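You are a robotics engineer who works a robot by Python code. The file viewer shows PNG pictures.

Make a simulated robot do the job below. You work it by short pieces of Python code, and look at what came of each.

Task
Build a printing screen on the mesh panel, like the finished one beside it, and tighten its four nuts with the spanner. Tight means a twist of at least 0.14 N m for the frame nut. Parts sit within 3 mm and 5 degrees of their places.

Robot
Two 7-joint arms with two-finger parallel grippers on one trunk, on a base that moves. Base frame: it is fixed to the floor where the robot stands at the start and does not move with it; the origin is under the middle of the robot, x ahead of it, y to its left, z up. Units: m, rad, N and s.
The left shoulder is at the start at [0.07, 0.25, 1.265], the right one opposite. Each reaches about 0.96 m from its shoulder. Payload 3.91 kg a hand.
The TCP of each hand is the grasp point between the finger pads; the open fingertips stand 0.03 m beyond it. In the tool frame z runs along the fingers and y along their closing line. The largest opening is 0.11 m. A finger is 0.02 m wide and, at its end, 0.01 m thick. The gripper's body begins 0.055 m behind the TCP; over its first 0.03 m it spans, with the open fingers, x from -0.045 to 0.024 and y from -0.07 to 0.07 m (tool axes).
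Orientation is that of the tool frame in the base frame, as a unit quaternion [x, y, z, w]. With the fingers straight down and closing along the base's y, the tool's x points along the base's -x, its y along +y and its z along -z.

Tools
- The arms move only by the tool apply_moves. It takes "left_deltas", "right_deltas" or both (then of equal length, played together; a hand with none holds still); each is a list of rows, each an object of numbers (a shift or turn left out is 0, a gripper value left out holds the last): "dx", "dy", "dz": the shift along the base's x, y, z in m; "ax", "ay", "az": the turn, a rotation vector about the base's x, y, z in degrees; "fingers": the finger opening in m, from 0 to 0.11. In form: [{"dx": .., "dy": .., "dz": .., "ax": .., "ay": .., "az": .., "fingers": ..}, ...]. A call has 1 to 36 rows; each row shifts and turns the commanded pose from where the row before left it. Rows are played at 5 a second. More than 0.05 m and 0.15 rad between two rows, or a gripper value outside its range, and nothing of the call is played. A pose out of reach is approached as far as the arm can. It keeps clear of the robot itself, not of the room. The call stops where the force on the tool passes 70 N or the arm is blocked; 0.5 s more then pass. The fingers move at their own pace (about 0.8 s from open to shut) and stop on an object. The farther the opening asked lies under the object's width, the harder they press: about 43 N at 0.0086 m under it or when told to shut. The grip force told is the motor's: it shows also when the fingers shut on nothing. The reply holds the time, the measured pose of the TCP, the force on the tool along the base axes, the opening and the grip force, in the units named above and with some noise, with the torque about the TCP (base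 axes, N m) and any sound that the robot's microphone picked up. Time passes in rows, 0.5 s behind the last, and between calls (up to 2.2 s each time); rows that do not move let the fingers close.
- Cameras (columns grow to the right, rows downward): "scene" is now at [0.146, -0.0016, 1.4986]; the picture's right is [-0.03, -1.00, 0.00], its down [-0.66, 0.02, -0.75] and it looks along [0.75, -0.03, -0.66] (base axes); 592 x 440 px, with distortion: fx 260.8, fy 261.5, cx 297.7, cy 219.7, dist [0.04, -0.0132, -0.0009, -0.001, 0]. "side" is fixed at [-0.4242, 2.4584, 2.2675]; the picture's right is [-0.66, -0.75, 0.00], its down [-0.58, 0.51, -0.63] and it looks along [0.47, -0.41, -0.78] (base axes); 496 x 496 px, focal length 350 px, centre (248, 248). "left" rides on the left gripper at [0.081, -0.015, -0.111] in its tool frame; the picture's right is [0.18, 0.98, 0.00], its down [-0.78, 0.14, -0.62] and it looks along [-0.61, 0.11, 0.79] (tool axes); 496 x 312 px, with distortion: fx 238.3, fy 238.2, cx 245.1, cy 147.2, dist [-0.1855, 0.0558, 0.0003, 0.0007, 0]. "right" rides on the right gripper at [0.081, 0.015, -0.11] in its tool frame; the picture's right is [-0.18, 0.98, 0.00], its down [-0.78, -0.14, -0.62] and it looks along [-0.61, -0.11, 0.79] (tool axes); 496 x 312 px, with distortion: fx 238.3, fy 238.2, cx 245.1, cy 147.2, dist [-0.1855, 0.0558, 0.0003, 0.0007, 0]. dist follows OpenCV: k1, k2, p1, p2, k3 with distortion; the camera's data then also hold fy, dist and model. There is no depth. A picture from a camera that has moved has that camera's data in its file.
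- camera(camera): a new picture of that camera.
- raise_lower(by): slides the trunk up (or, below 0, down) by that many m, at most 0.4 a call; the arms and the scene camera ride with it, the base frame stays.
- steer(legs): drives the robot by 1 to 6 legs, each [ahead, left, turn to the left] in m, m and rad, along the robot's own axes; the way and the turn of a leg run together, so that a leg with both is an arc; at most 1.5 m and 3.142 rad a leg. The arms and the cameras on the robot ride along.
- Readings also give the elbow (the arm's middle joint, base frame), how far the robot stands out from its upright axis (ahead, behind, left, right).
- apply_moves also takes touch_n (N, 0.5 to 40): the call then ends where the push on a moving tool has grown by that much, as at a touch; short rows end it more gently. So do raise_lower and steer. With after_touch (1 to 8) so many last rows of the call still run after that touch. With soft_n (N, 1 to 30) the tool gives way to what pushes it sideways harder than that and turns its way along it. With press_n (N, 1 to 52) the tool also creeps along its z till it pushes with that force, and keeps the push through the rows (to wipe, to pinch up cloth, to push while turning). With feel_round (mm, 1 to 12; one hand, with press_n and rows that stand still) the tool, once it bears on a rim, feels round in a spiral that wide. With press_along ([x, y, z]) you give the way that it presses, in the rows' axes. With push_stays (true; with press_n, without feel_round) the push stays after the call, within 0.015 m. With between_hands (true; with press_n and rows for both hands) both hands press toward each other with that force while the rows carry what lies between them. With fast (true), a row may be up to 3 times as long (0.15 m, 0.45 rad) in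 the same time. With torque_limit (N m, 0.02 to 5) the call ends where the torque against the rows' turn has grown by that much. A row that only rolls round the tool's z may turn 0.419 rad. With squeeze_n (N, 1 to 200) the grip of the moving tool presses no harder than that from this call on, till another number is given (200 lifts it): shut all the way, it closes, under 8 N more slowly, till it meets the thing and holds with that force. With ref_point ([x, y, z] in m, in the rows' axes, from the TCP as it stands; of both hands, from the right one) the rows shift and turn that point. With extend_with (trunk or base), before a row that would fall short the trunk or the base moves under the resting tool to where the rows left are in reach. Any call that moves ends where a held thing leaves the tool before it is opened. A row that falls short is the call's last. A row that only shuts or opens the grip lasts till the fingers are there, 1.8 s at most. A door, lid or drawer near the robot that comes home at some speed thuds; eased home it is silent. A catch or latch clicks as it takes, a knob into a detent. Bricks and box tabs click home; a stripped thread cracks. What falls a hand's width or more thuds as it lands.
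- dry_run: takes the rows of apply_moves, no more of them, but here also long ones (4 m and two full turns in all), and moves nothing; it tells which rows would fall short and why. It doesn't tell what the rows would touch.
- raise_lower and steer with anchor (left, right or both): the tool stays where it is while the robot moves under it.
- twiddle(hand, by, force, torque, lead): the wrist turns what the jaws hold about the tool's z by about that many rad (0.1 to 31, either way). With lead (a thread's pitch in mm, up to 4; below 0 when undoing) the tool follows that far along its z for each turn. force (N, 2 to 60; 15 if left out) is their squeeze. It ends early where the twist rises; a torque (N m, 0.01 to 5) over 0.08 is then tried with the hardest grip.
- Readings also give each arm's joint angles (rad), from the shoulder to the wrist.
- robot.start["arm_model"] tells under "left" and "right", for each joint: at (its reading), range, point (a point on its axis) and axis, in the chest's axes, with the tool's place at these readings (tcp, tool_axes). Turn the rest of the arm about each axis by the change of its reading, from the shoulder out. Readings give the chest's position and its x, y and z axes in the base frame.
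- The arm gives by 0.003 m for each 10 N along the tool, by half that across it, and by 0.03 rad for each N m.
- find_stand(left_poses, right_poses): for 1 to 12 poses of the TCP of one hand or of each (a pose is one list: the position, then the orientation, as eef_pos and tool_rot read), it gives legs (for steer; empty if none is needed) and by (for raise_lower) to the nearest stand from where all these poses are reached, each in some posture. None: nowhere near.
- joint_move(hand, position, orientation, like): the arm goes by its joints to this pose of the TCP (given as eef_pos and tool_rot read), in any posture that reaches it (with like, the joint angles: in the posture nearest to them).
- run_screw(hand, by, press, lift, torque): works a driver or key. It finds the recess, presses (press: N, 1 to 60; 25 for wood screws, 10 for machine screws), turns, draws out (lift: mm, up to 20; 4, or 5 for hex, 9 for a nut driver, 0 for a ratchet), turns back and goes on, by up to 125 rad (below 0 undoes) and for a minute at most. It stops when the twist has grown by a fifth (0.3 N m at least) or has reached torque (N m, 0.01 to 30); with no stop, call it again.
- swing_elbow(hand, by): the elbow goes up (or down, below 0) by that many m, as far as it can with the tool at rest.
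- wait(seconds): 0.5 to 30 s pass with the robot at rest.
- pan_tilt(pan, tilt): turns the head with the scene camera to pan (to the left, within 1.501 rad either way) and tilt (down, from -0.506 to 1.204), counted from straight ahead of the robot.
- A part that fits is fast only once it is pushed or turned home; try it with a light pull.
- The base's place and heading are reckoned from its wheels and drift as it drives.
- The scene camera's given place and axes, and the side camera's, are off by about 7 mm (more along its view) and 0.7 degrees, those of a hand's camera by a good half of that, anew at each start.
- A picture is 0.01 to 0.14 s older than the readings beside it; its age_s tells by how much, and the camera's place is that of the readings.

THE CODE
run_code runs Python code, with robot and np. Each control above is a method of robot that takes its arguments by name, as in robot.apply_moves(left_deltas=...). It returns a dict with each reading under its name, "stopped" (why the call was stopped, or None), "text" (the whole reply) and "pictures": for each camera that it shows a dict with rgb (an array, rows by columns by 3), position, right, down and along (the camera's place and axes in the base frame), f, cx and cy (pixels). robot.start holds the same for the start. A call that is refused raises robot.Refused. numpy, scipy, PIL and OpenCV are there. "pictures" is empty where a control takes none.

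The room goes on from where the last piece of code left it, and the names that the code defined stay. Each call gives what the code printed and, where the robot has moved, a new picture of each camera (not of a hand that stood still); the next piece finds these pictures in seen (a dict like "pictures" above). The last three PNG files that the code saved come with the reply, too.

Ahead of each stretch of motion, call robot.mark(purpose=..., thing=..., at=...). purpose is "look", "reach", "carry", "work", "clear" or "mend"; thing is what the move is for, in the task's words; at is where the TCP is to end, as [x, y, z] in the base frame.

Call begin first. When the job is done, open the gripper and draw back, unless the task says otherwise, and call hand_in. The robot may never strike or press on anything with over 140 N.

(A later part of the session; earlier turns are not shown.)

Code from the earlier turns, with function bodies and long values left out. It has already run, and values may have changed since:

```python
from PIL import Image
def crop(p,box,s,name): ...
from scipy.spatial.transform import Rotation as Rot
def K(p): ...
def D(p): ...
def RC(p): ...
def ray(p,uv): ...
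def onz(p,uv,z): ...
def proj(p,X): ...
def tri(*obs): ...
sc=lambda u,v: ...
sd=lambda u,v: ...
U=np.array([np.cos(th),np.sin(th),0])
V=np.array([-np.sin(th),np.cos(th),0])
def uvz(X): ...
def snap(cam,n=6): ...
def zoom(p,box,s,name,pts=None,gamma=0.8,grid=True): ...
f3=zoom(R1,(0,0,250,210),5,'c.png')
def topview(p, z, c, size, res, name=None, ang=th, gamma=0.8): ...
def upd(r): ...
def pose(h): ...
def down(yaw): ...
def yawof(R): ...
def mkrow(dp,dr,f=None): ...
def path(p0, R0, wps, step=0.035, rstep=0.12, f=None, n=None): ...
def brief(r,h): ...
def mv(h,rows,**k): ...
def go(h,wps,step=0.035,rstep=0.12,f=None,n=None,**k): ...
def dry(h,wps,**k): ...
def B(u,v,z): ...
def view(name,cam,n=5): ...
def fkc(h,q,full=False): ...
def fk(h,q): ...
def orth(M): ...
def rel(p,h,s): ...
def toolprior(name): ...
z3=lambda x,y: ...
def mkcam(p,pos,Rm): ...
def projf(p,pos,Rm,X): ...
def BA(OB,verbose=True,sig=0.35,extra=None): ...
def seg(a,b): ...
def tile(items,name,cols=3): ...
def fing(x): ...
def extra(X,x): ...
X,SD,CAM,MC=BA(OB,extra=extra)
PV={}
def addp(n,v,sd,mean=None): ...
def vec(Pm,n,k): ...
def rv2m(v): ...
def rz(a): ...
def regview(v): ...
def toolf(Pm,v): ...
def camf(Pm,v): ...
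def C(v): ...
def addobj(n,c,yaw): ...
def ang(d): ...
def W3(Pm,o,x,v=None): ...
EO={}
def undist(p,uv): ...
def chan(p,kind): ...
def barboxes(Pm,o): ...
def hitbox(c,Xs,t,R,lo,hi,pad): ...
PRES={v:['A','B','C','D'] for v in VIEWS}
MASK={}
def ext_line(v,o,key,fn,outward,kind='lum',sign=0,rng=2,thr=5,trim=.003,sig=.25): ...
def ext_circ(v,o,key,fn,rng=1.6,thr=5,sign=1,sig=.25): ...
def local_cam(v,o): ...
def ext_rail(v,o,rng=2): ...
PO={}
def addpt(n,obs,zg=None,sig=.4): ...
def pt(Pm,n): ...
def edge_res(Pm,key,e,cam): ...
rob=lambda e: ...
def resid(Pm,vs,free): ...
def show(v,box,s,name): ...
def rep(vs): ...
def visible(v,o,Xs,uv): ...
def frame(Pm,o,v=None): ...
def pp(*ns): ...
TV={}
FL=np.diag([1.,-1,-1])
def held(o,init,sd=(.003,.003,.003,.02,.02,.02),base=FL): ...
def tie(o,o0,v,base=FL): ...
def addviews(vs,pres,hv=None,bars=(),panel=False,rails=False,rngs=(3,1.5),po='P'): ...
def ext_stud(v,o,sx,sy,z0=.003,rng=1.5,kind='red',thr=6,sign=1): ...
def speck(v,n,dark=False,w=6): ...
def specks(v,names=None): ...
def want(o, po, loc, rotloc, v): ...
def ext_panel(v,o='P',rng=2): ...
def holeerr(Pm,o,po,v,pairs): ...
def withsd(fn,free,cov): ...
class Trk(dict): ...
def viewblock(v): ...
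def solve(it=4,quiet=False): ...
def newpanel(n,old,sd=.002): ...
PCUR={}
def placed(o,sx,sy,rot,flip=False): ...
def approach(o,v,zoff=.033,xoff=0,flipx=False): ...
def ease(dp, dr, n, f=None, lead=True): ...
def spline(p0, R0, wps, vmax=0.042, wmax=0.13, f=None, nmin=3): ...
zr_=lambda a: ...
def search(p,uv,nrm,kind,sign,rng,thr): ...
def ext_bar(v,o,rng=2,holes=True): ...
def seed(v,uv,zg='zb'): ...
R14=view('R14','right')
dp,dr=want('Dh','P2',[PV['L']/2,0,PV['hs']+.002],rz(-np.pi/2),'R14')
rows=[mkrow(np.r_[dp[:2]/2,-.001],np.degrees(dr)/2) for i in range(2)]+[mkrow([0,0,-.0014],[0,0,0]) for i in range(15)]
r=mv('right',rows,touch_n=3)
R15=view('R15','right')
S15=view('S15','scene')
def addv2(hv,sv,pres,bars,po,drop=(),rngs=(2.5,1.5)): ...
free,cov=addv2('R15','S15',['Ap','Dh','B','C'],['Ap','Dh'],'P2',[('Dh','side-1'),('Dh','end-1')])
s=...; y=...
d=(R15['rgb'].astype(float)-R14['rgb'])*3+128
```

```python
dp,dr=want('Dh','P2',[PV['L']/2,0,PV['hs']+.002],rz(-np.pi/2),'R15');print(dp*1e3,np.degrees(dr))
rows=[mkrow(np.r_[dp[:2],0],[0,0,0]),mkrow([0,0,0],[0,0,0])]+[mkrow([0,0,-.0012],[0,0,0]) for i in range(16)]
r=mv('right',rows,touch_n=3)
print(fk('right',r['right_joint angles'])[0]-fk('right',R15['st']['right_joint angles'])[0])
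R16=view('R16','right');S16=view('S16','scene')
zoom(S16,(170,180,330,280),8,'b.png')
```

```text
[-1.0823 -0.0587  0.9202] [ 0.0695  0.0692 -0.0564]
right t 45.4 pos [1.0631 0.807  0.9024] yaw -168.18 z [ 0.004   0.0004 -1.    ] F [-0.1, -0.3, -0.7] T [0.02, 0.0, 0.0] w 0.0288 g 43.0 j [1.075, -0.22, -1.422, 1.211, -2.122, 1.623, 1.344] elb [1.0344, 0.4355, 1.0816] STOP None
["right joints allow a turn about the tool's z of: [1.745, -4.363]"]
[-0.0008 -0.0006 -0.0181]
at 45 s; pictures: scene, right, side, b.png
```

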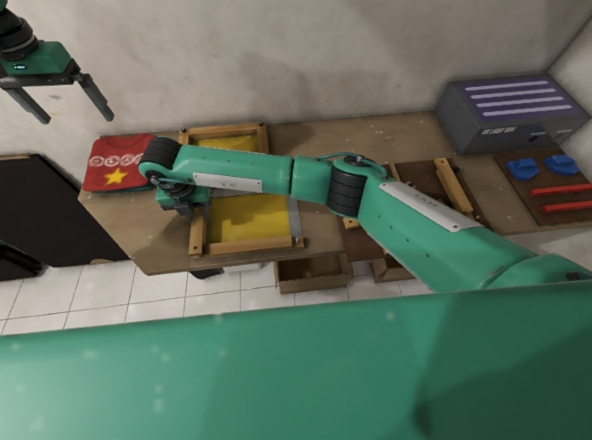

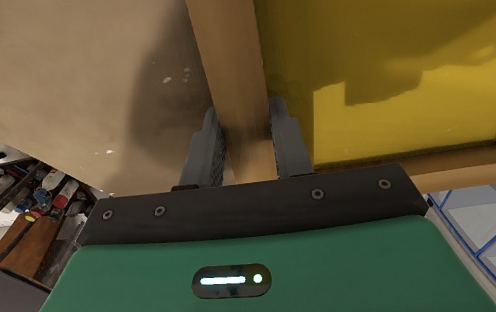

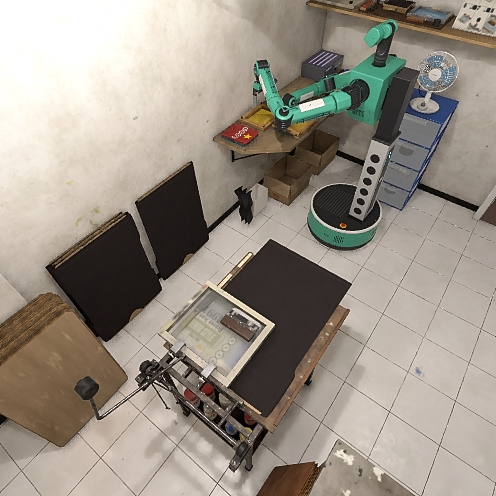

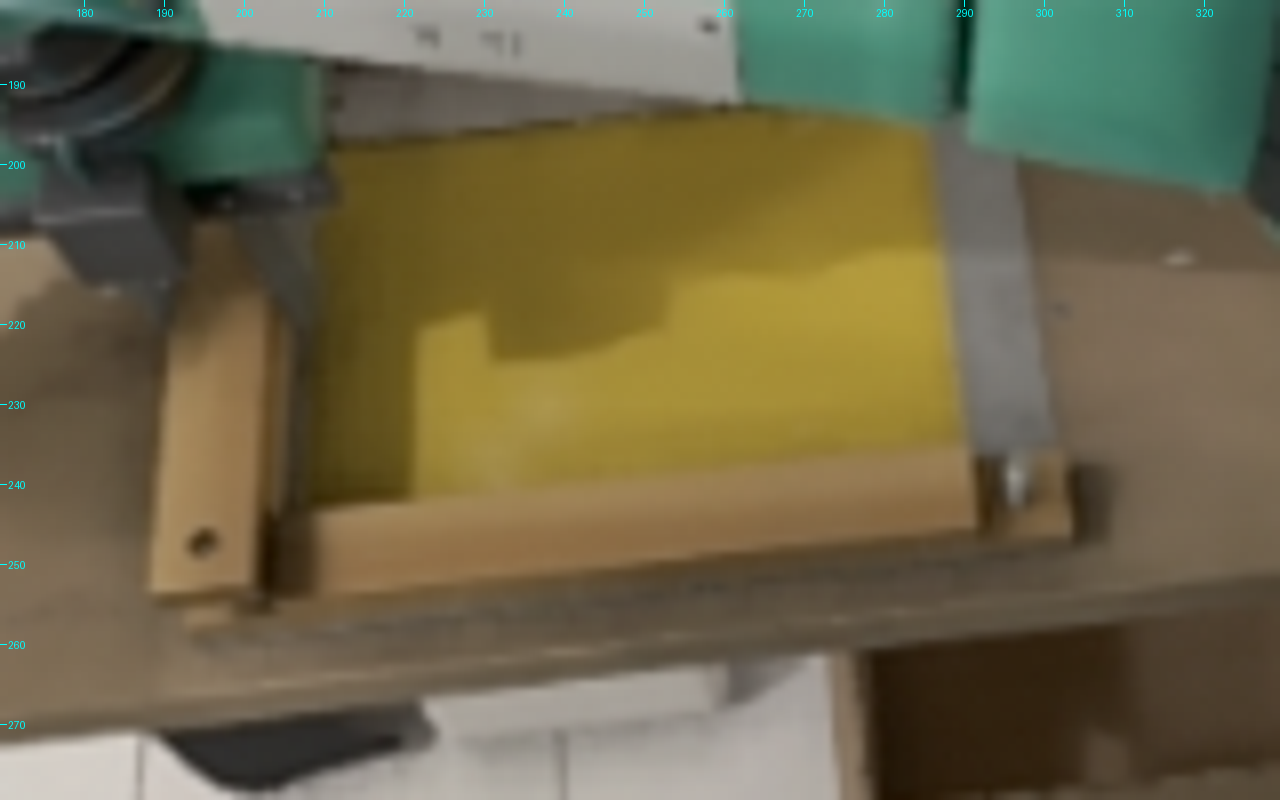

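```python
r=mv('right',[mkrow([0,0,-z],[0,0,0]) for z in (.003,.002,.002,.002,.003,.003,.002,.001,.001,.001)],touch_n=4)
R17=view('R17','right');S17=view('S17','scene')
zoom(S17,(170,180,330,280),8,'b.png')
```

```text
right t 47.0 pos [1.0624 0.8068 0.896 ] yaw -168.07 z [-0.0018 -0.0022 -1.    ] F [-0.5, -0.3, -1.0] T [0.02, 0.01, -0.05] w 0.0288 g 43.3 j [1.068, -0.22, -1.426, 1.201, -2.122, 1.614, 1.339] elb [1.0337, 0.433, 1.0837] STOP stopped in row 5 (right hand): the force on the tool changed by as much as was asked; the commanded pose now lies on the row's line, as far along as the tool got
["right joints allow a turn about the tool's z of: [1.745, -4.363]", "stopped in row 5 (right hand): the force on the tool changed by as much as was asked; the commanded pose now lies on the row's line, as far along as the tool got"]
at 47 s; pictures: scene, right, side, b.png
```

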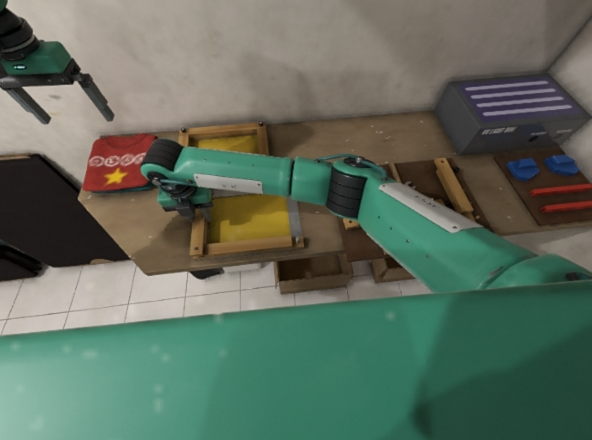

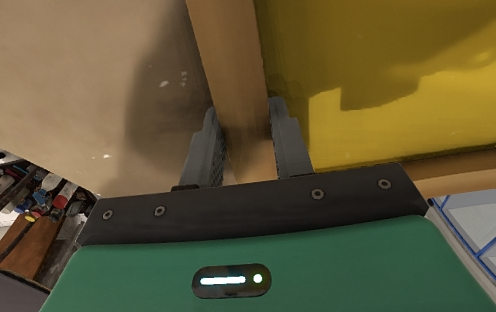

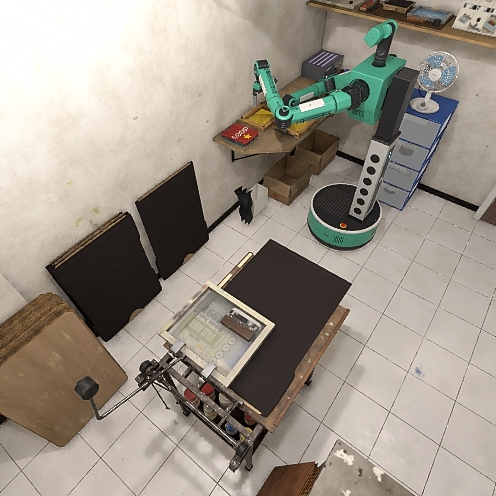

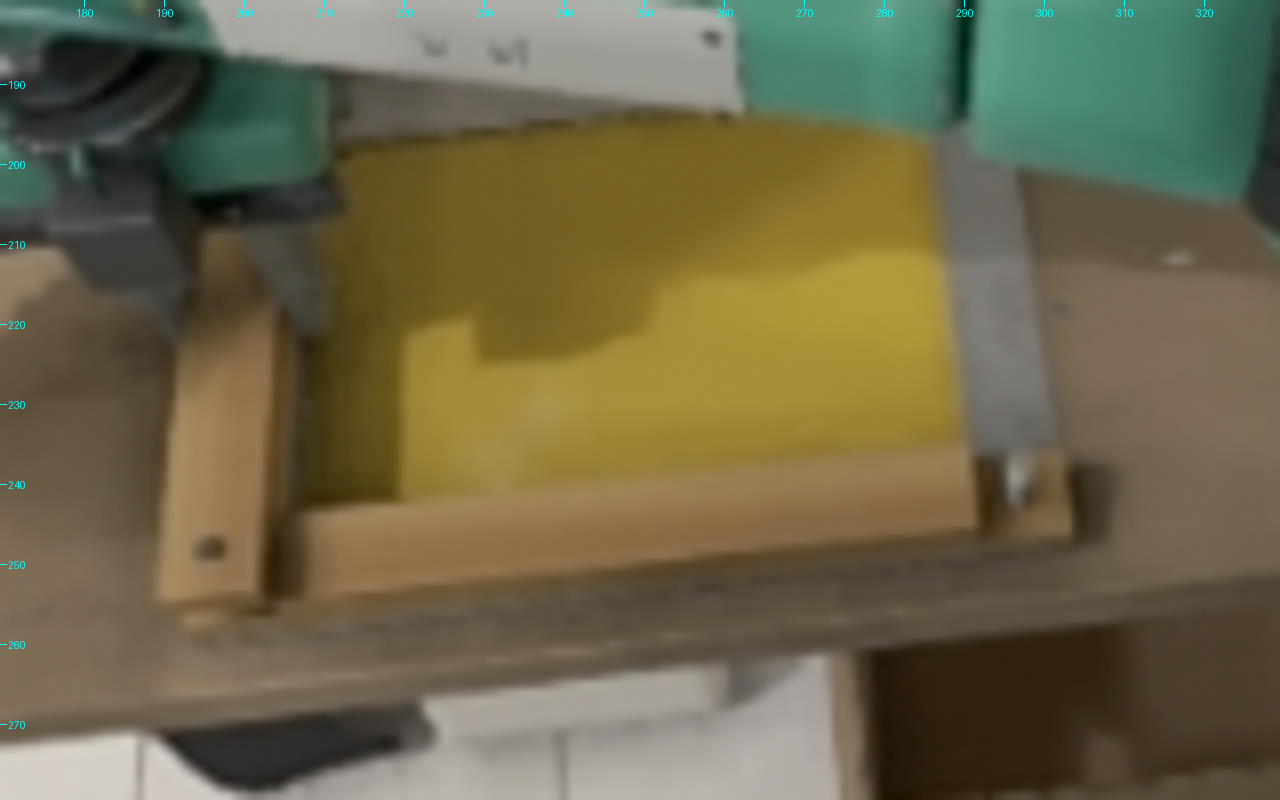

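```python
MASK['S17']=[[(100,100),(592,100),(592,300),(440,250),(345,220),(325,208),(288,200),(258,197),(213,190),(214,206),(213,225),(186,225),(150,214)]]
newpanel('P3','P2',.001);placed('Aap',0,1,0)
free,cov=addv2('R17','S17',['Aap','Dh','B','C'],['Aap','Dh'],'P3',[('Dh','side-1'),('Dh','end-1')])
y,s=withsd(lambda Q:holeerr(Q,'Dh','P3','R17',[(1,1,-1),(-1,1,1)]),free,cov);print(y*1e3,s*1e3)
pp('P2x','P2y','P2a','P3x','P3y','P3a','Apx','Apy','Apa','Aapx','Aapy','Aapa')
def f_(Q):
    t,R=frame(Q,'Aap','R17');return (W3(Q,'Dh',[-Q['W']/2,0,0],'R17')-t)@R-[Q['L']/2,0,0]
y,s=withsd(f_,free,cov);print('D hole in A frame',y*1e3,s*1e3)
topview(C('R9'),PV['zr']+PV['bh']/2,W3(PV,'B',[.12,0,0]),(.06,.07),.0001,'a.png',ang=PV['Ba']-np.pi/2)
topview(C('L1'),0.8762,X['m_nl'],(.08,.08),.0001,'b.png',ang=np.radians(12.4))
```

```text
cost 1057
cost 1056
R17 [ 0.23 -0.48 -0.6 ] [-0.   -0.01 -0.01] Aap.side1:20:-0.01/0.26 Aap.top-1:19:-0.00/0.10 Dh.side1:27:0.10/0.34 Dh.side-1:19:0.10/0.25
S17 [-0.04  0.13  0.07] [ 0.03 -0.01  0.03] Aap.top1:72:0.10/0.19 Aap.side-1:69:0.01/0.18 Aap.end-1:10:-0.15/0.08 Dh.side1:16:0.05/0.14 Dh.top-1:15:-0.00/0.11 P3.il-1:29:-0.19/0.13 P3.is-1:37:0.09/0.06 P3.os-1:34:-0.00/0.18
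[[ -0.5904  -0.1467 -23.584 ]
 [ -0.4963  -0.1484 -22.7731]] [[0.5379 0.6708 0.618 ]
 [0.4396 0.6709 0.6248]]
{'P2x': (1086.0, 0.32), 'P2y': (684.7, 0.24), 'P2a': (101.755, 0.084), 'P3x': (1085.98, 0.49), 'P3y': (684.25, 0.38), 'P3a': (101.775, 0.185), 'Apx': (-0.76, 0.16), 'Apy': (-0.14, 0.23), 'Apa': (-0.261, 0.101), 'Aapx': (-0.43, 0.32), 'Aapy': (-0.24, 0.34), 'Aapa': (-0.152, 0.152)}
D hole in A frame [-0.0688  0.4272 12.5842] [0.4493 0.6479 0.4583]
at 47 s; pictures: a.png, b.png
```

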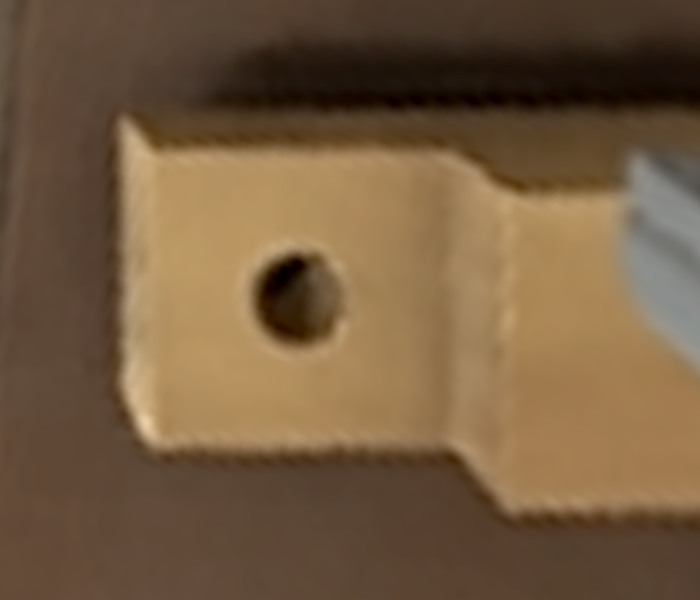

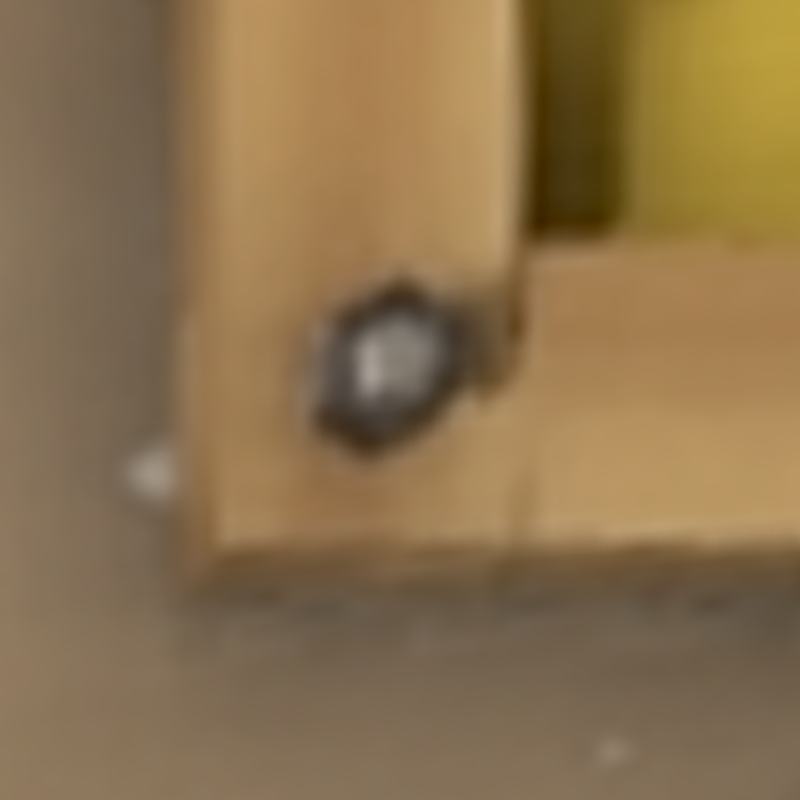

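```python
d=0.0009*U+0.0008*V
r=mv('right',[mkrow(d,[0,0,0]),mkrow([0,0,0],[0,0,0])]+[mkrow([0,0,-z],[0,0,0]) for z in (.001,.0012,.0015,.002,.002,.002,.0015,.001,.001,.001)],touch_n=4)
R18=view('R18','right');S18=view('S18','scene')
zoom(S18,(170,180,330,280),8,'b.png')
```

```text
right t 50.0 pos [1.063  0.8085 0.8839] yaw -168.18 z [ 0.0022 -0.0018 -1.    ] F [-0.5, 0.3, 0.0] T [-0.01, -0.08, -0.05] w 0.0288 g 43.1 j [1.058, -0.227, -1.44, 1.176, -2.131, 1.592, 1.33] elb [1.0299, 0.4361, 1.0791] STOP stopped in row 12 (right hand): the force on the tool changed by as much as was asked; the commanded pose now lies on the row's line, as far along as the tool got
["right joints allow a turn about the tool's z of: [1.745, -4.363]", "stopped in row 12 (right hand): the force on the tool changed by as much as was asked; the commanded pose now lies on the row's line, as far along as the tool got"]
at 50 s; pictures: scene, right, side, b.png
```

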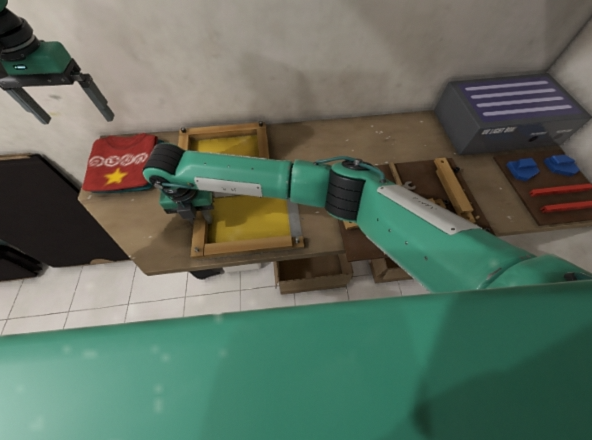

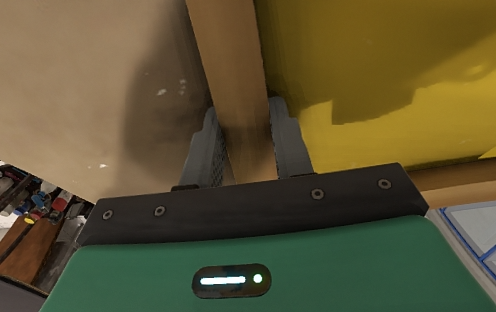

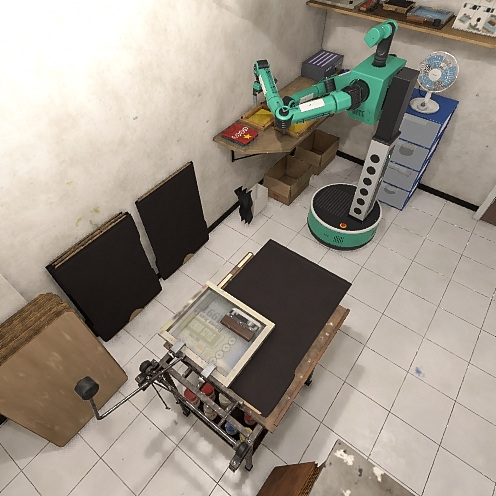

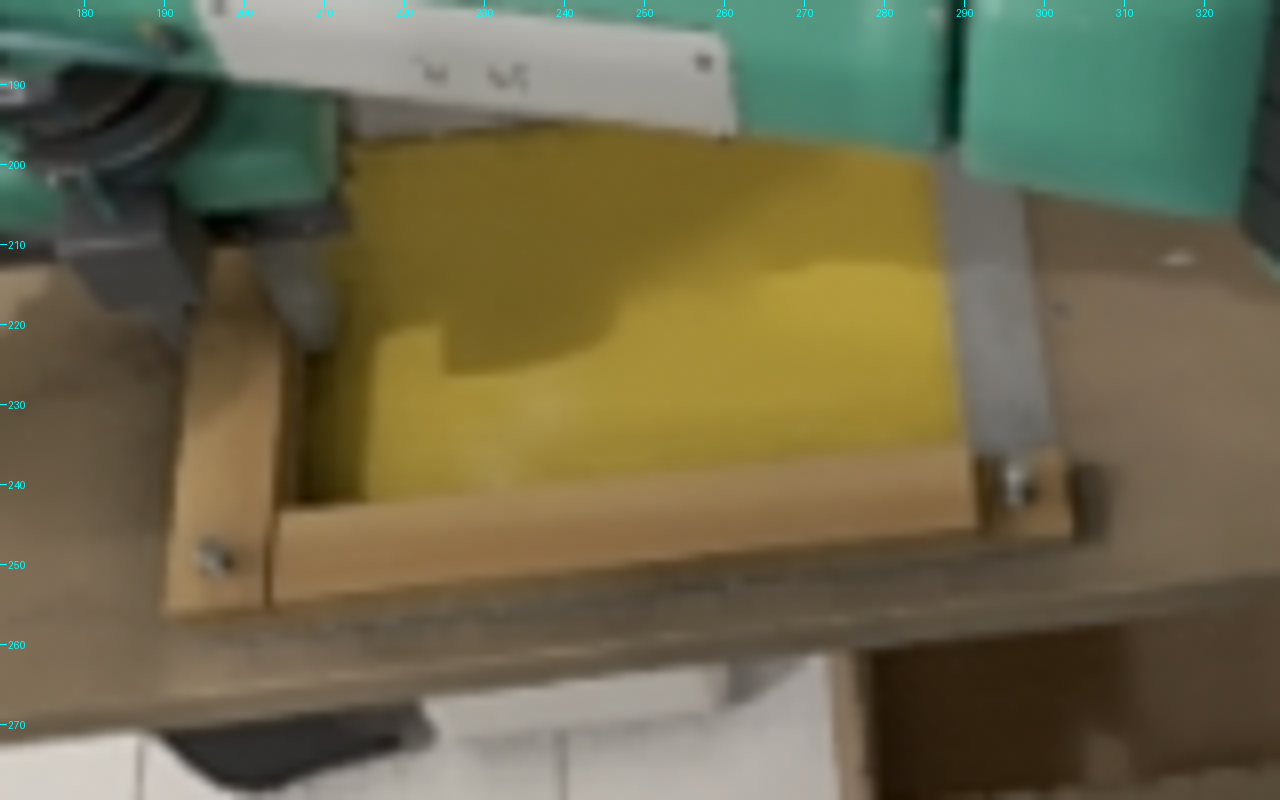

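```python
c=C('S10')
for n,uv,z in (('nut1',(346.3,199.3),.863),('nut3',(445.3,201.2),.863),('nut4',(485.3,230.7),.863),('nut5',(455.7,168.8),.863),('unit',(458.5,153.3),.851)): print(n,onz(c,uv,z),uvz(onz(c,uv,z)))
cC=W3(PV,'C',[0,0,0]);print(cC,uvz(cC),np.degrees(PV['Ca']))
p0,R0=pose('right')
rows=[{'fingers':0.05}]+spline(p0,R0,[(p0+[0,0,.045],zr_(0)),(p0-0.05*V+[0,0,.085],zr_(0)),((cC[0],cC[1],.98),zr_(-0.6))],vmax=.046)
print(len(rows),robot.dry_run(right_deltas=rows)['text'])
robot.mark(purpose="clear",thing="short frame bar",at=list(p0+[0,0,.06]))
r=mv('right',rows[:4])
robot.mark(purpose="reach",thing="second short frame bar",at=[cC[0],cC[1],0.8915])
r=mv('right',rows[4:])
R19=view('R19','right');S19=view('S19','scene')
zoom(R19,(0,0,496,230),3,'a.png');zoom(S19,(170,160,330,280),8,'b.png')
```

```text
nut1 [1.1623 0.4119 0.863 ] [1.2195 0.1825 0.863 ]
nut3 [1.1779 0.1351 0.863 ] [ 1.182  -0.0921  0.863 ]
nut4 [1.0909 0.0508 0.863 ] [ 1.0806 -0.1583  0.863 ]
nut5 [1.3008 0.0812 0.863 ] [ 1.2924 -0.1685  0.863 ]
unit [1.3785 0.0503 0.851 ] [ 1.3628 -0.2136  0.851 ]
[1.2182 0.111  0.8587] [ 1.217  -0.1234  0.8587] 191.4338355118679
21 every row is in reach
right t 52.1 pos [1.0688 0.7631 0.964 ] yaw -168.18 z [ 0.0004 -0.004  -1.    ] F [0.3, -0.3, -0.3] T [-0.03, 0.02, -0.01] w 0.0498 g 0.0 j [1.14, -0.103, -1.361, 1.417, -2.046, 1.738, 1.401] elb [1.0603, 0.3938, 1.1039] STOP None
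["right joints allow a turn about the tool's z of: [1.745, -4.363]"]
right t 56.6 pos [1.2198 0.1097 0.9784] yaw -168.52 z [-0.0004  0.004  -1.    ] F [0.8, 0.7, 0.1] T [0.0, -0.02, 0.01] w 0.0498 g 0.0 j [1.025, 1.274, -1.152, 1.717, -1.737, 1.484, 0.393] elb [0.9018, -0.0789, 1.205] STOP None
["right joints allow a turn about the tool's z of: [2.618, -3.316]"]
at 57 s; pictures: scene, right, side, a.png, b.png
```

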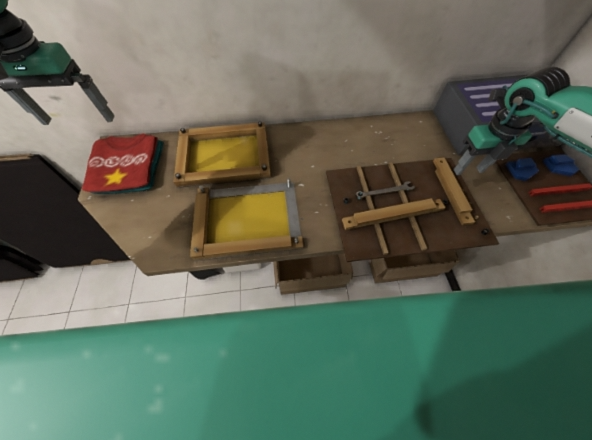

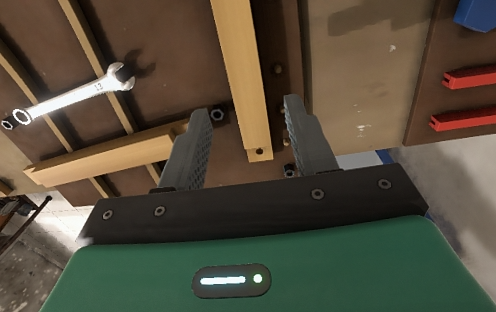

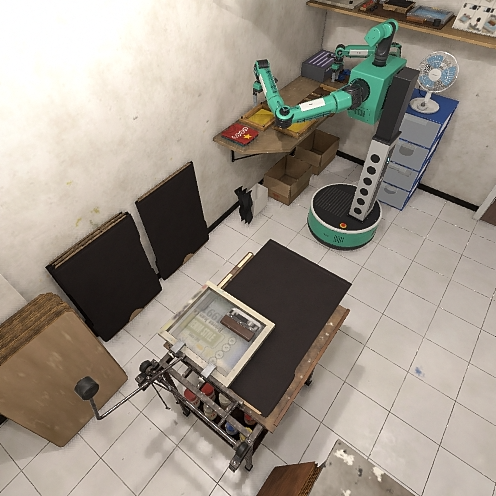

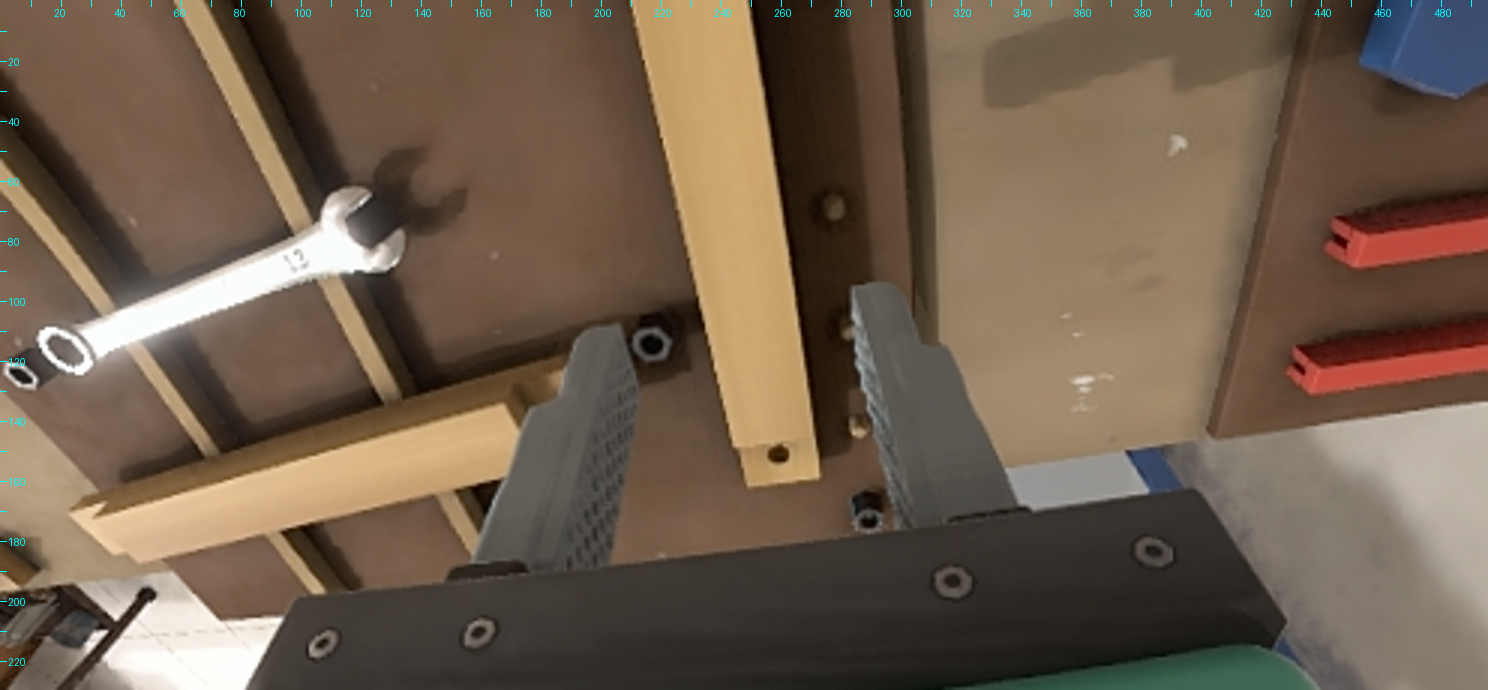

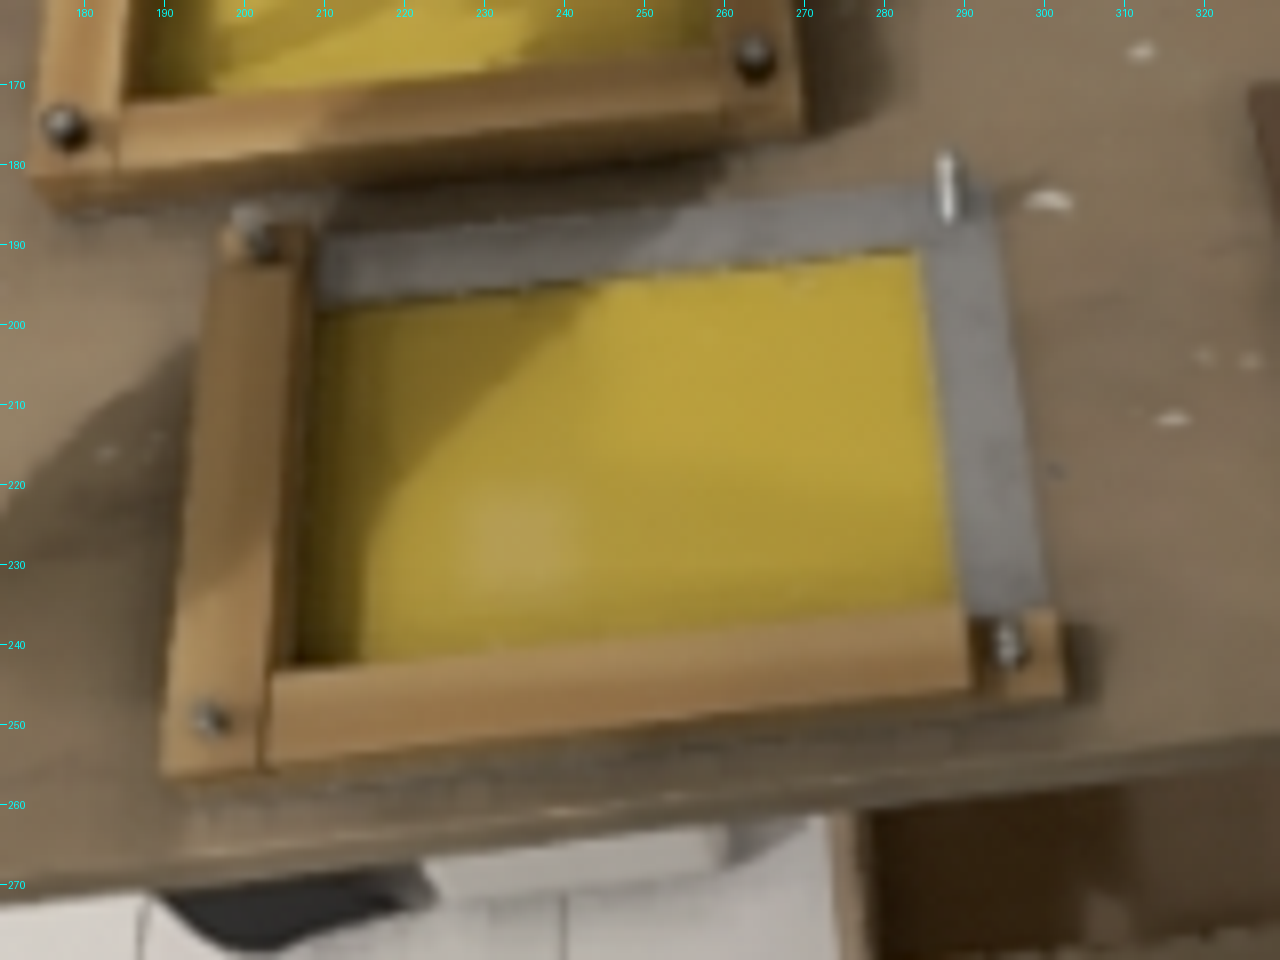

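```python
MASK['S19']=[[(452,60),(592,60),(592,200),(500,175),(455,180)]]
addviews(['R19'],['B','C'],None,['B','C'],False,True,(3,1.5))
newpanel('P4','P3',.002);placed('Abp',0,1,0);placed('Dp',1,0,-90);PCUR['S19']='P4'
addviews(['S19'],['Abp','Dp','B','C'],None,['Abp','Dp','B','C'],True,False,(2,1.5),po='P4');specks('S19');solve()
pp('P3x','P3y','P3a','P4x','P4y','P4a','Cx','Cy','Ca','Cz')
c=C('R19')
print('peg3',[uvz(tri((c,z3(858,425)),(C('S10'),(476.9,216.0)),(C('R1'),f3(26,620)))[0])])
for z in (.868,.872):
    for uv in ((833,208),(848,330),(858,425)): print(uvz(onz(c,z3(*uv),z)))
for n,a,b in (('nut1',z3(21,376),(346.6,198.7)),('nut3',z3(651,345),(445.5,200.6)),('nut4',z3(869,520),(486,229.9))):
    x,e=tri((c,a),(C('S10'),b));print(n,x,uvz(x),e)
x,e=tri((c,z3(21,376)),(C('R9'),(100+786/5-.5,381/5-.5)));print(x,e)
print(uvz(W3(PV,'C',[0,0,0])))
zoom(R19,(195,50,315,185),9,'a.png');zoom(R19,(0,45,165,140),9,'b.png',gamma=1.3)
```

```text
cost 1085
cost 1076
R19 [ 0.03 -0.58 -0.07] [-0.04 -0.01  0.01] B.side1:61:0.00/0.11 B.end1:10:-0.03/0.05 B.side-1:68:-0.00/0.27 B.top-1:71:-0.11/0.24 C.side1:46:-0.09/0.10 C.hole1:24:-0.12/0.21 C.side-1:48:0.11/0.13 Q.r1:44:-0.04/0.10 S.r1:39:0.02/0.21
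cost 1112
cost 1117
S19 [-0.   -0.26  0.17] [-0.08 -0.04 -0.05] Abp.top1:71:0.10/0.14 Abp.side-1:71:0.01/0.20 Abp.end-1:10:-0.09/0.05 Dp.side1:50:-0.01/0.15 Dp.end1:8:0.05/0.36 Dp.top-1:51:0.01/0.12 B.side1:65:-0.00/0.17 B.top1:71:-0.10/0.10 B.end1:10:-0.01/0.13 B.side-1:71:-0.00/0.10 B.end-1:10:-0.00/0.08 C.side1:48:-0.10/0.07 C.side-1:51:0.09/0.07 C.top-1:51:0.48/0.24 C.end-1:9:0.00/0.12 P4.il-1:67:-0.17/0.16 P4.is-1:47:-0.00/0.09 P4.ol-1:31:0.00/0.16 P4.os-1:58:0.01/0.15
cost 1133
{'P3x': (1086.03, 0.48), 'P3y': (684.19, 0.38), 'P3a': (101.765, 0.185), 'P4x': (1086.56, 0.4), 'P4y': (684.63, 0.34), 'P4a': (101.653, 0.136), 'Cx': (1218.34, 0.32), 'Cy': (111.28, 0.34), 'Ca': (191.377, 0.07), 'Cz': (-11.95, 0.13)}
peg3 [array([ 1.1254, -0.1565,  0.8635])]
[ 1.217  -0.1545  0.868 ]
[ 1.1719 -0.1553  0.868 ]
[ 1.1297 -0.1558  0.868 ]
[ 1.2184 -0.1542  0.872 ]
[ 1.1742 -0.155   0.872 ]
[ 1.1328 -0.1555  0.872 ]
nut1 [1.1592 0.4126 0.8709] [1.2167 0.1838 0.8709] [0.0003, 0.0003]
nut3 [1.174  0.1398 0.8714] [ 1.1791 -0.0867  0.8714] [0.0004, 0.0004]
nut4 [1.0898 0.0524 0.8693] [ 1.0798 -0.1565  0.8693] [0.0007, 0.0007]
[1.1593 0.4131 0.8708] [0.0, 0.0]
[ 1.2172 -0.1232  0.8587]
at 57 s; pictures: a.png, b.png
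```

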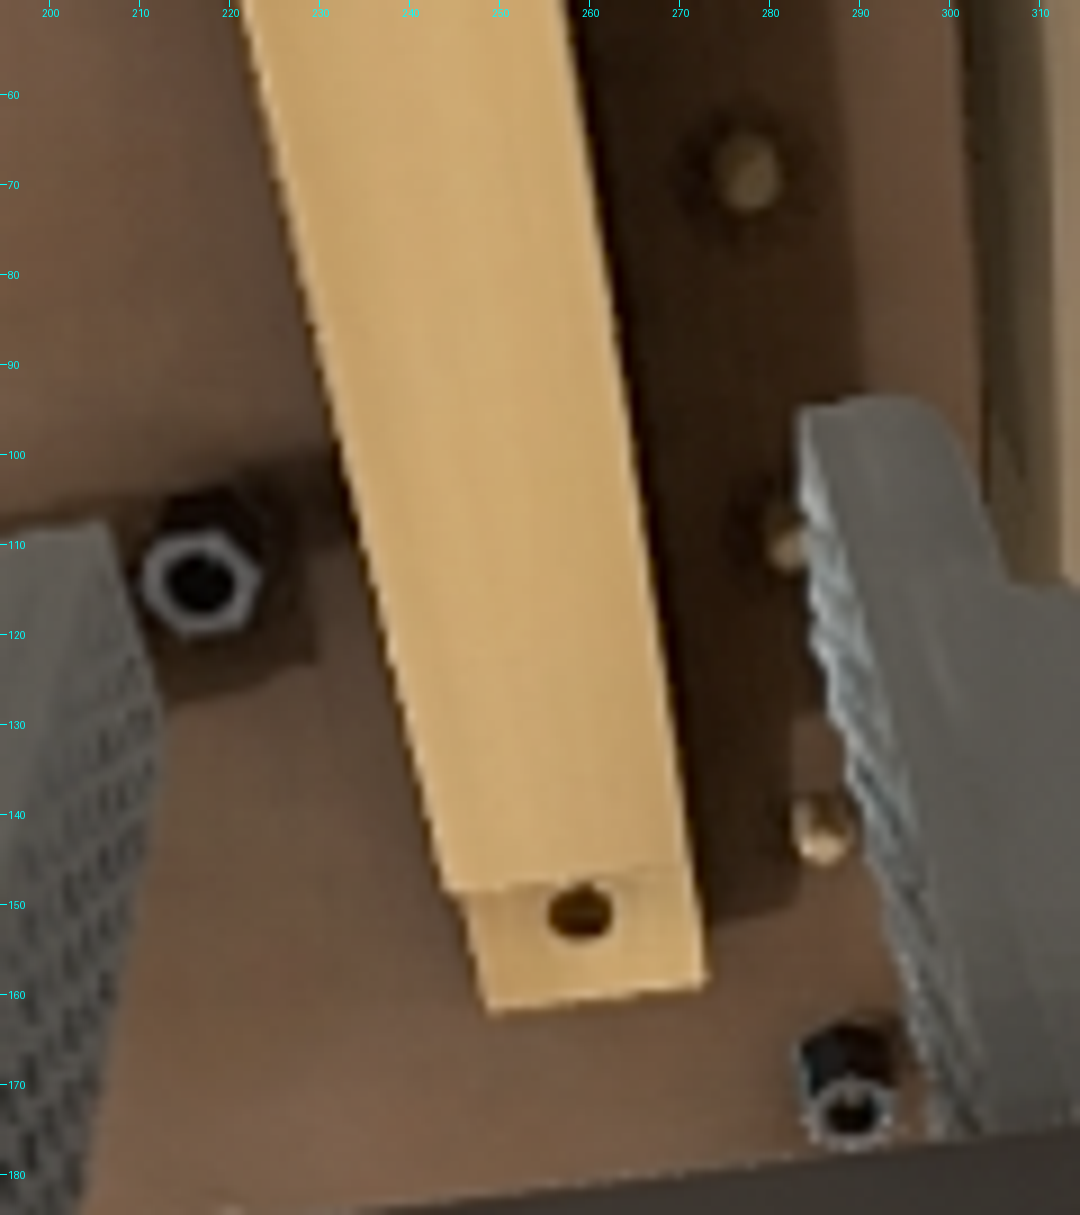

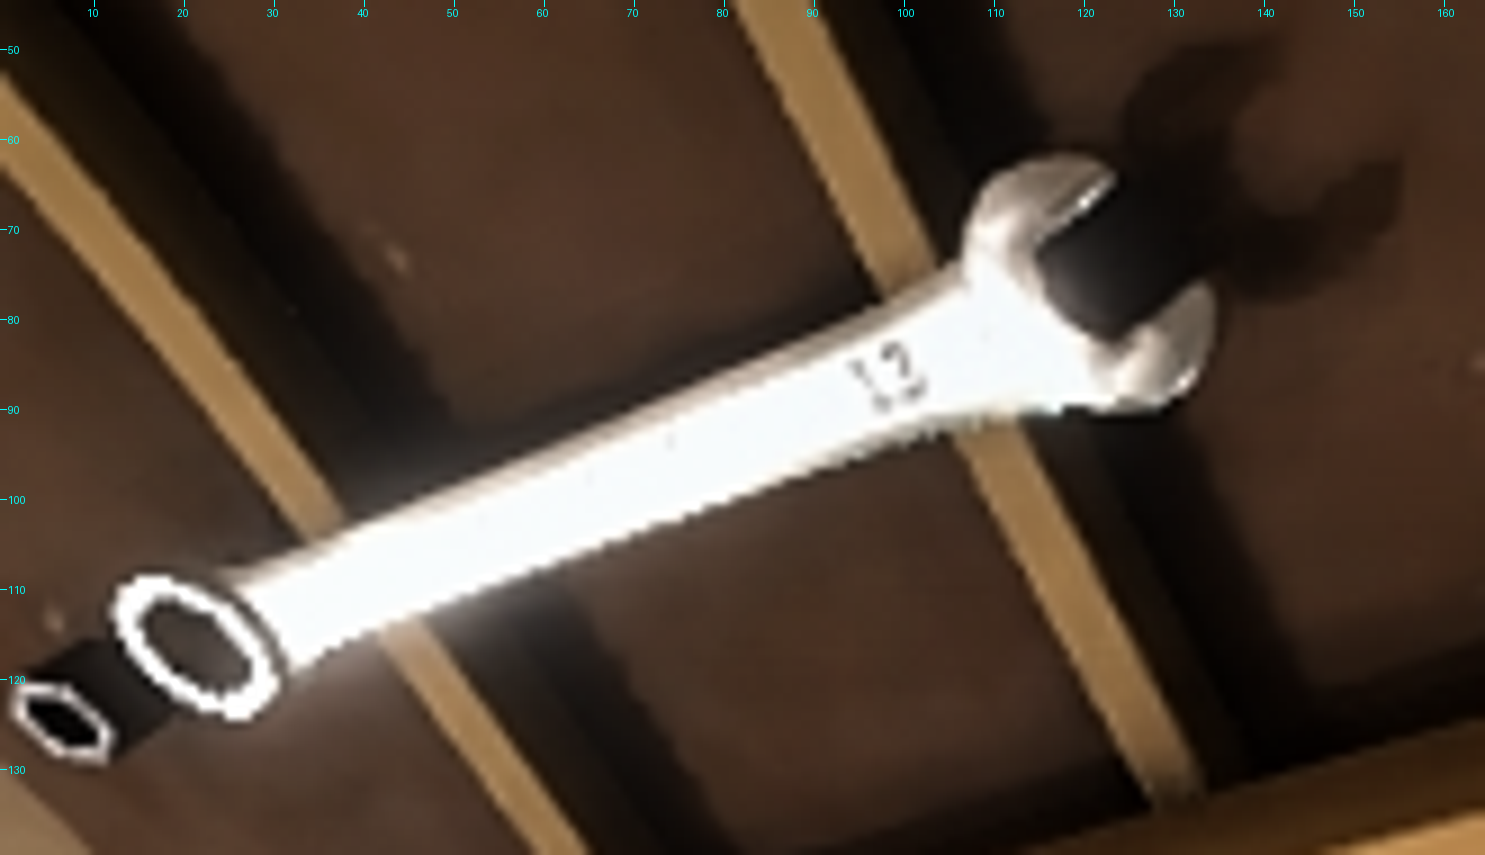

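```python
dp,dr=approach('C','R19',zoff=.0395,flipx=True);print(dp,np.degrees(dr))
r=mv('right',ease(dp,dr,5,0.044))
R20=view('R20','right')
addviews(['R20'],['B','C'],None,['B','C'],False,True,(3,1.5))
FLX=FL@rz(np.pi)
t,R=toolf(PV,'R20');tb,Rb=frame(PV,'C');bt=(tb-t)@R;print('bar in tool',bt*1e3,np.degrees(Rot.from_matrix(R.T@Rb@FLX.T).as_rotvec()))
show('R20',(0,0,400,220),4,'a.png')
```

```text
[-0.0011  0.0018 -0.0799] [-0.1563  0.0373 -0.0687]
right t 58.1 pos [1.2176 0.1124 0.8966] yaw -168.52 z [-0.0024  0.0038 -1.    ] F [-0.2, -0.2, -0.6] T [0.0, 0.02, -0.02] w 0.0437 g 0.0 j [0.913, 1.223, -1.197, 1.651, -1.805, 1.337, 0.387] elb [0.9078, -0.0729, 1.1814] STOP None
["right joints allow a turn about the tool's z of: [2.618, -3.316]"]
cost 1156
cost 1149
R20 [-0.08 -0.14  0.41] [-0.01 -0.03 -0.03] B.side1:37:0.00/0.18 B.side-1:65:0.00/0.32 B.top-1:38:-0.11/0.11 C.side1:37:-0.00/0.17 C.side-1:38:0.00/0.15 Q.r1:14:-0.01/0.06 S.r1:30:0.03/0.13
bar in tool [ 0.6824  0.9981 38.8467] [-0.1813  0.0829  0.0985]
at 58 s; pictures: scene, right, side, a.png
```

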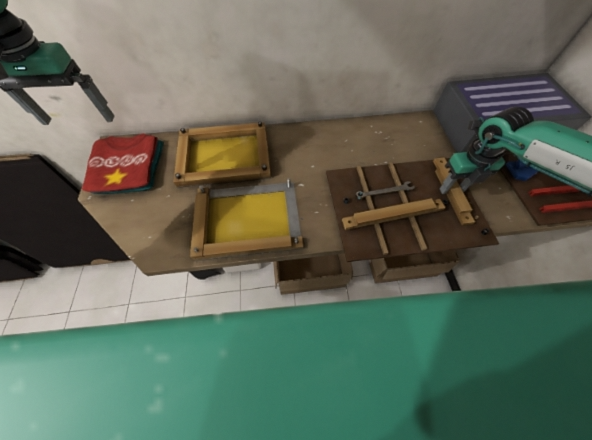

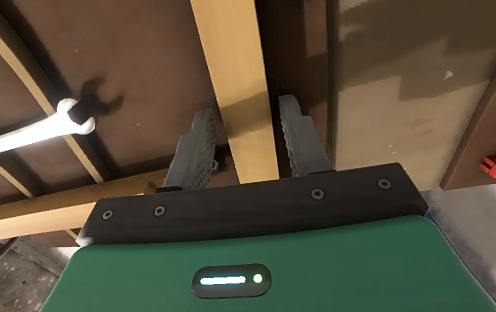

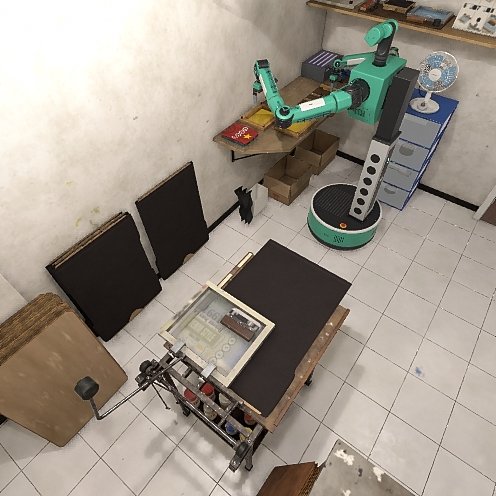

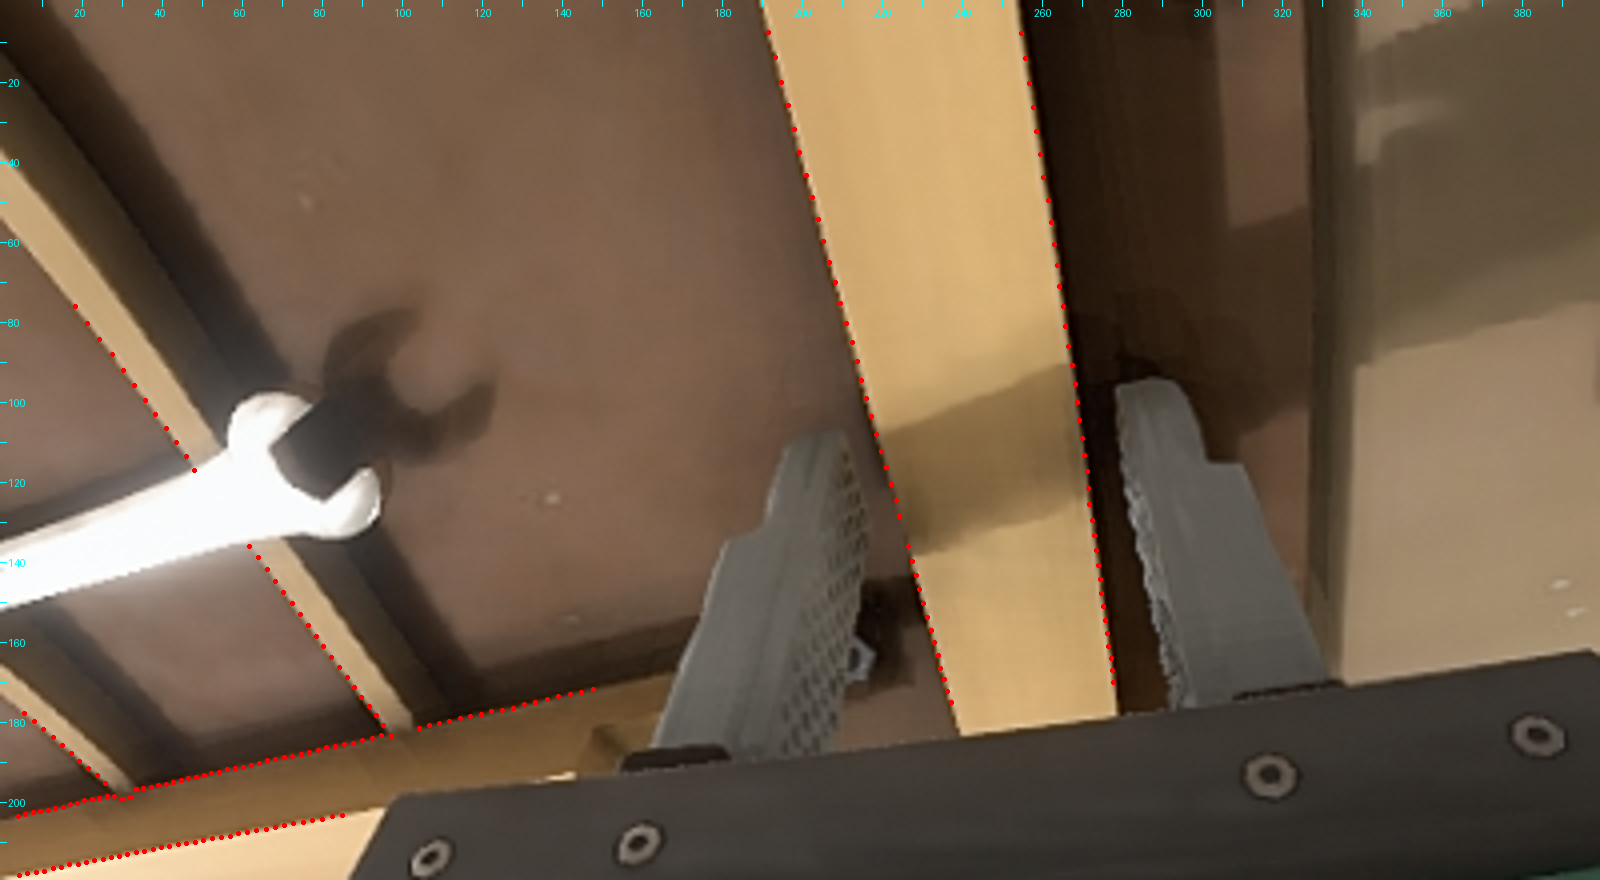

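```python
r=mv('right',[{'fingers':0.0}])
R21=view('R21','right')
held('Ch',[bt[0],0,bt[2],0,0,0],base=FLX);tie('Ch','C','R20',base=FLX)
addviews(['R21'],['B','Ch'],None,['B','Ch'],False,True,(1.5,));pp(*[f'hCh{i}' for i in range(6)])
tgt=W3(PV,'P4',[-PV['L']/2,0,0]);p0,R0=pose('right');print(tgt)
w1=tgt-0.05*V;w1[2]=0.972
rows=spline(p0,R0,[(p0+[0,0,.045],zr_(0)),(p0+0.035*V+[0,0,.078],zr_(15)),(w1,zr_(180.2))],wmax=.145)
print(len(rows),robot.dry_run(right_deltas=rows)['text'])
robot.mark(purpose="carry",thing="second short frame bar",at=[tgt[0],tgt[1],0.891])
r=mv('right',rows)
R22=view('R22','right');S22=view('S22','scene')
zoom(R22,(0,0,496,230),3,'a.png');zoom(S22,(170,130,370,280),7,'b.png')
```

```text
right t 58.8 pos [1.2176 0.1123 0.8966] yaw -168.52 z [-0.0038 -0.0024 -1.    ] F [-0.9, 0.8, 0.5] T [0.07, 0.04, -0.02] w 0.0288 g 42.9 j [0.913, 1.222, -1.197, 1.653, -1.81, 1.34, 0.391] elb [0.9078, -0.0729, 1.1814] STOP None
["right joints allow a turn about the tool's z of: [2.618, -3.316]"]
cost 1163
R21 [-0.42  0.14  0.07] [-0.03 -0.05  0.04] B.side1:36:0.03/0.13 B.side-1:65:0.02/0.50 B.top-1:37:-0.11/0.11 Ch.side1:19:-0.04/0.11 Ch.side-1:31:0.06/0.10 Q.r1:14:-0.01/0.07 S.r1:29:0.03/0.08
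{'hCh0': (0.68, 0.35), 'hCh1': (0.05, 0.13), 'hCh2': (38.58, 0.45), 'hCh3': (0.24, 2.92), 'hCh4': (1.49, 2.17), 'hCh5': (0.74, 1.3)}
[1.1118 0.5622 0.8524]
30 every row is in reach
right t 65.9 pos [1.119  0.512  0.9761] yaw 11.59 z [ 0.0002 -0.002  -1.    ] F [0.5, 0.8, -0.3] T [0.01, -0.01, -0.01] w 0.0288 g 42.7 j [1.25, 0.539, -1.447, 1.915, -1.847, 1.62, -1.819] elb [1.0797, 0.1441, 1.1542] STOP None
["right joints allow a turn about the tool's z of: [4.887, -1.222]"]
at 66 s; pictures: scene, right, side, a.png, b.png
```

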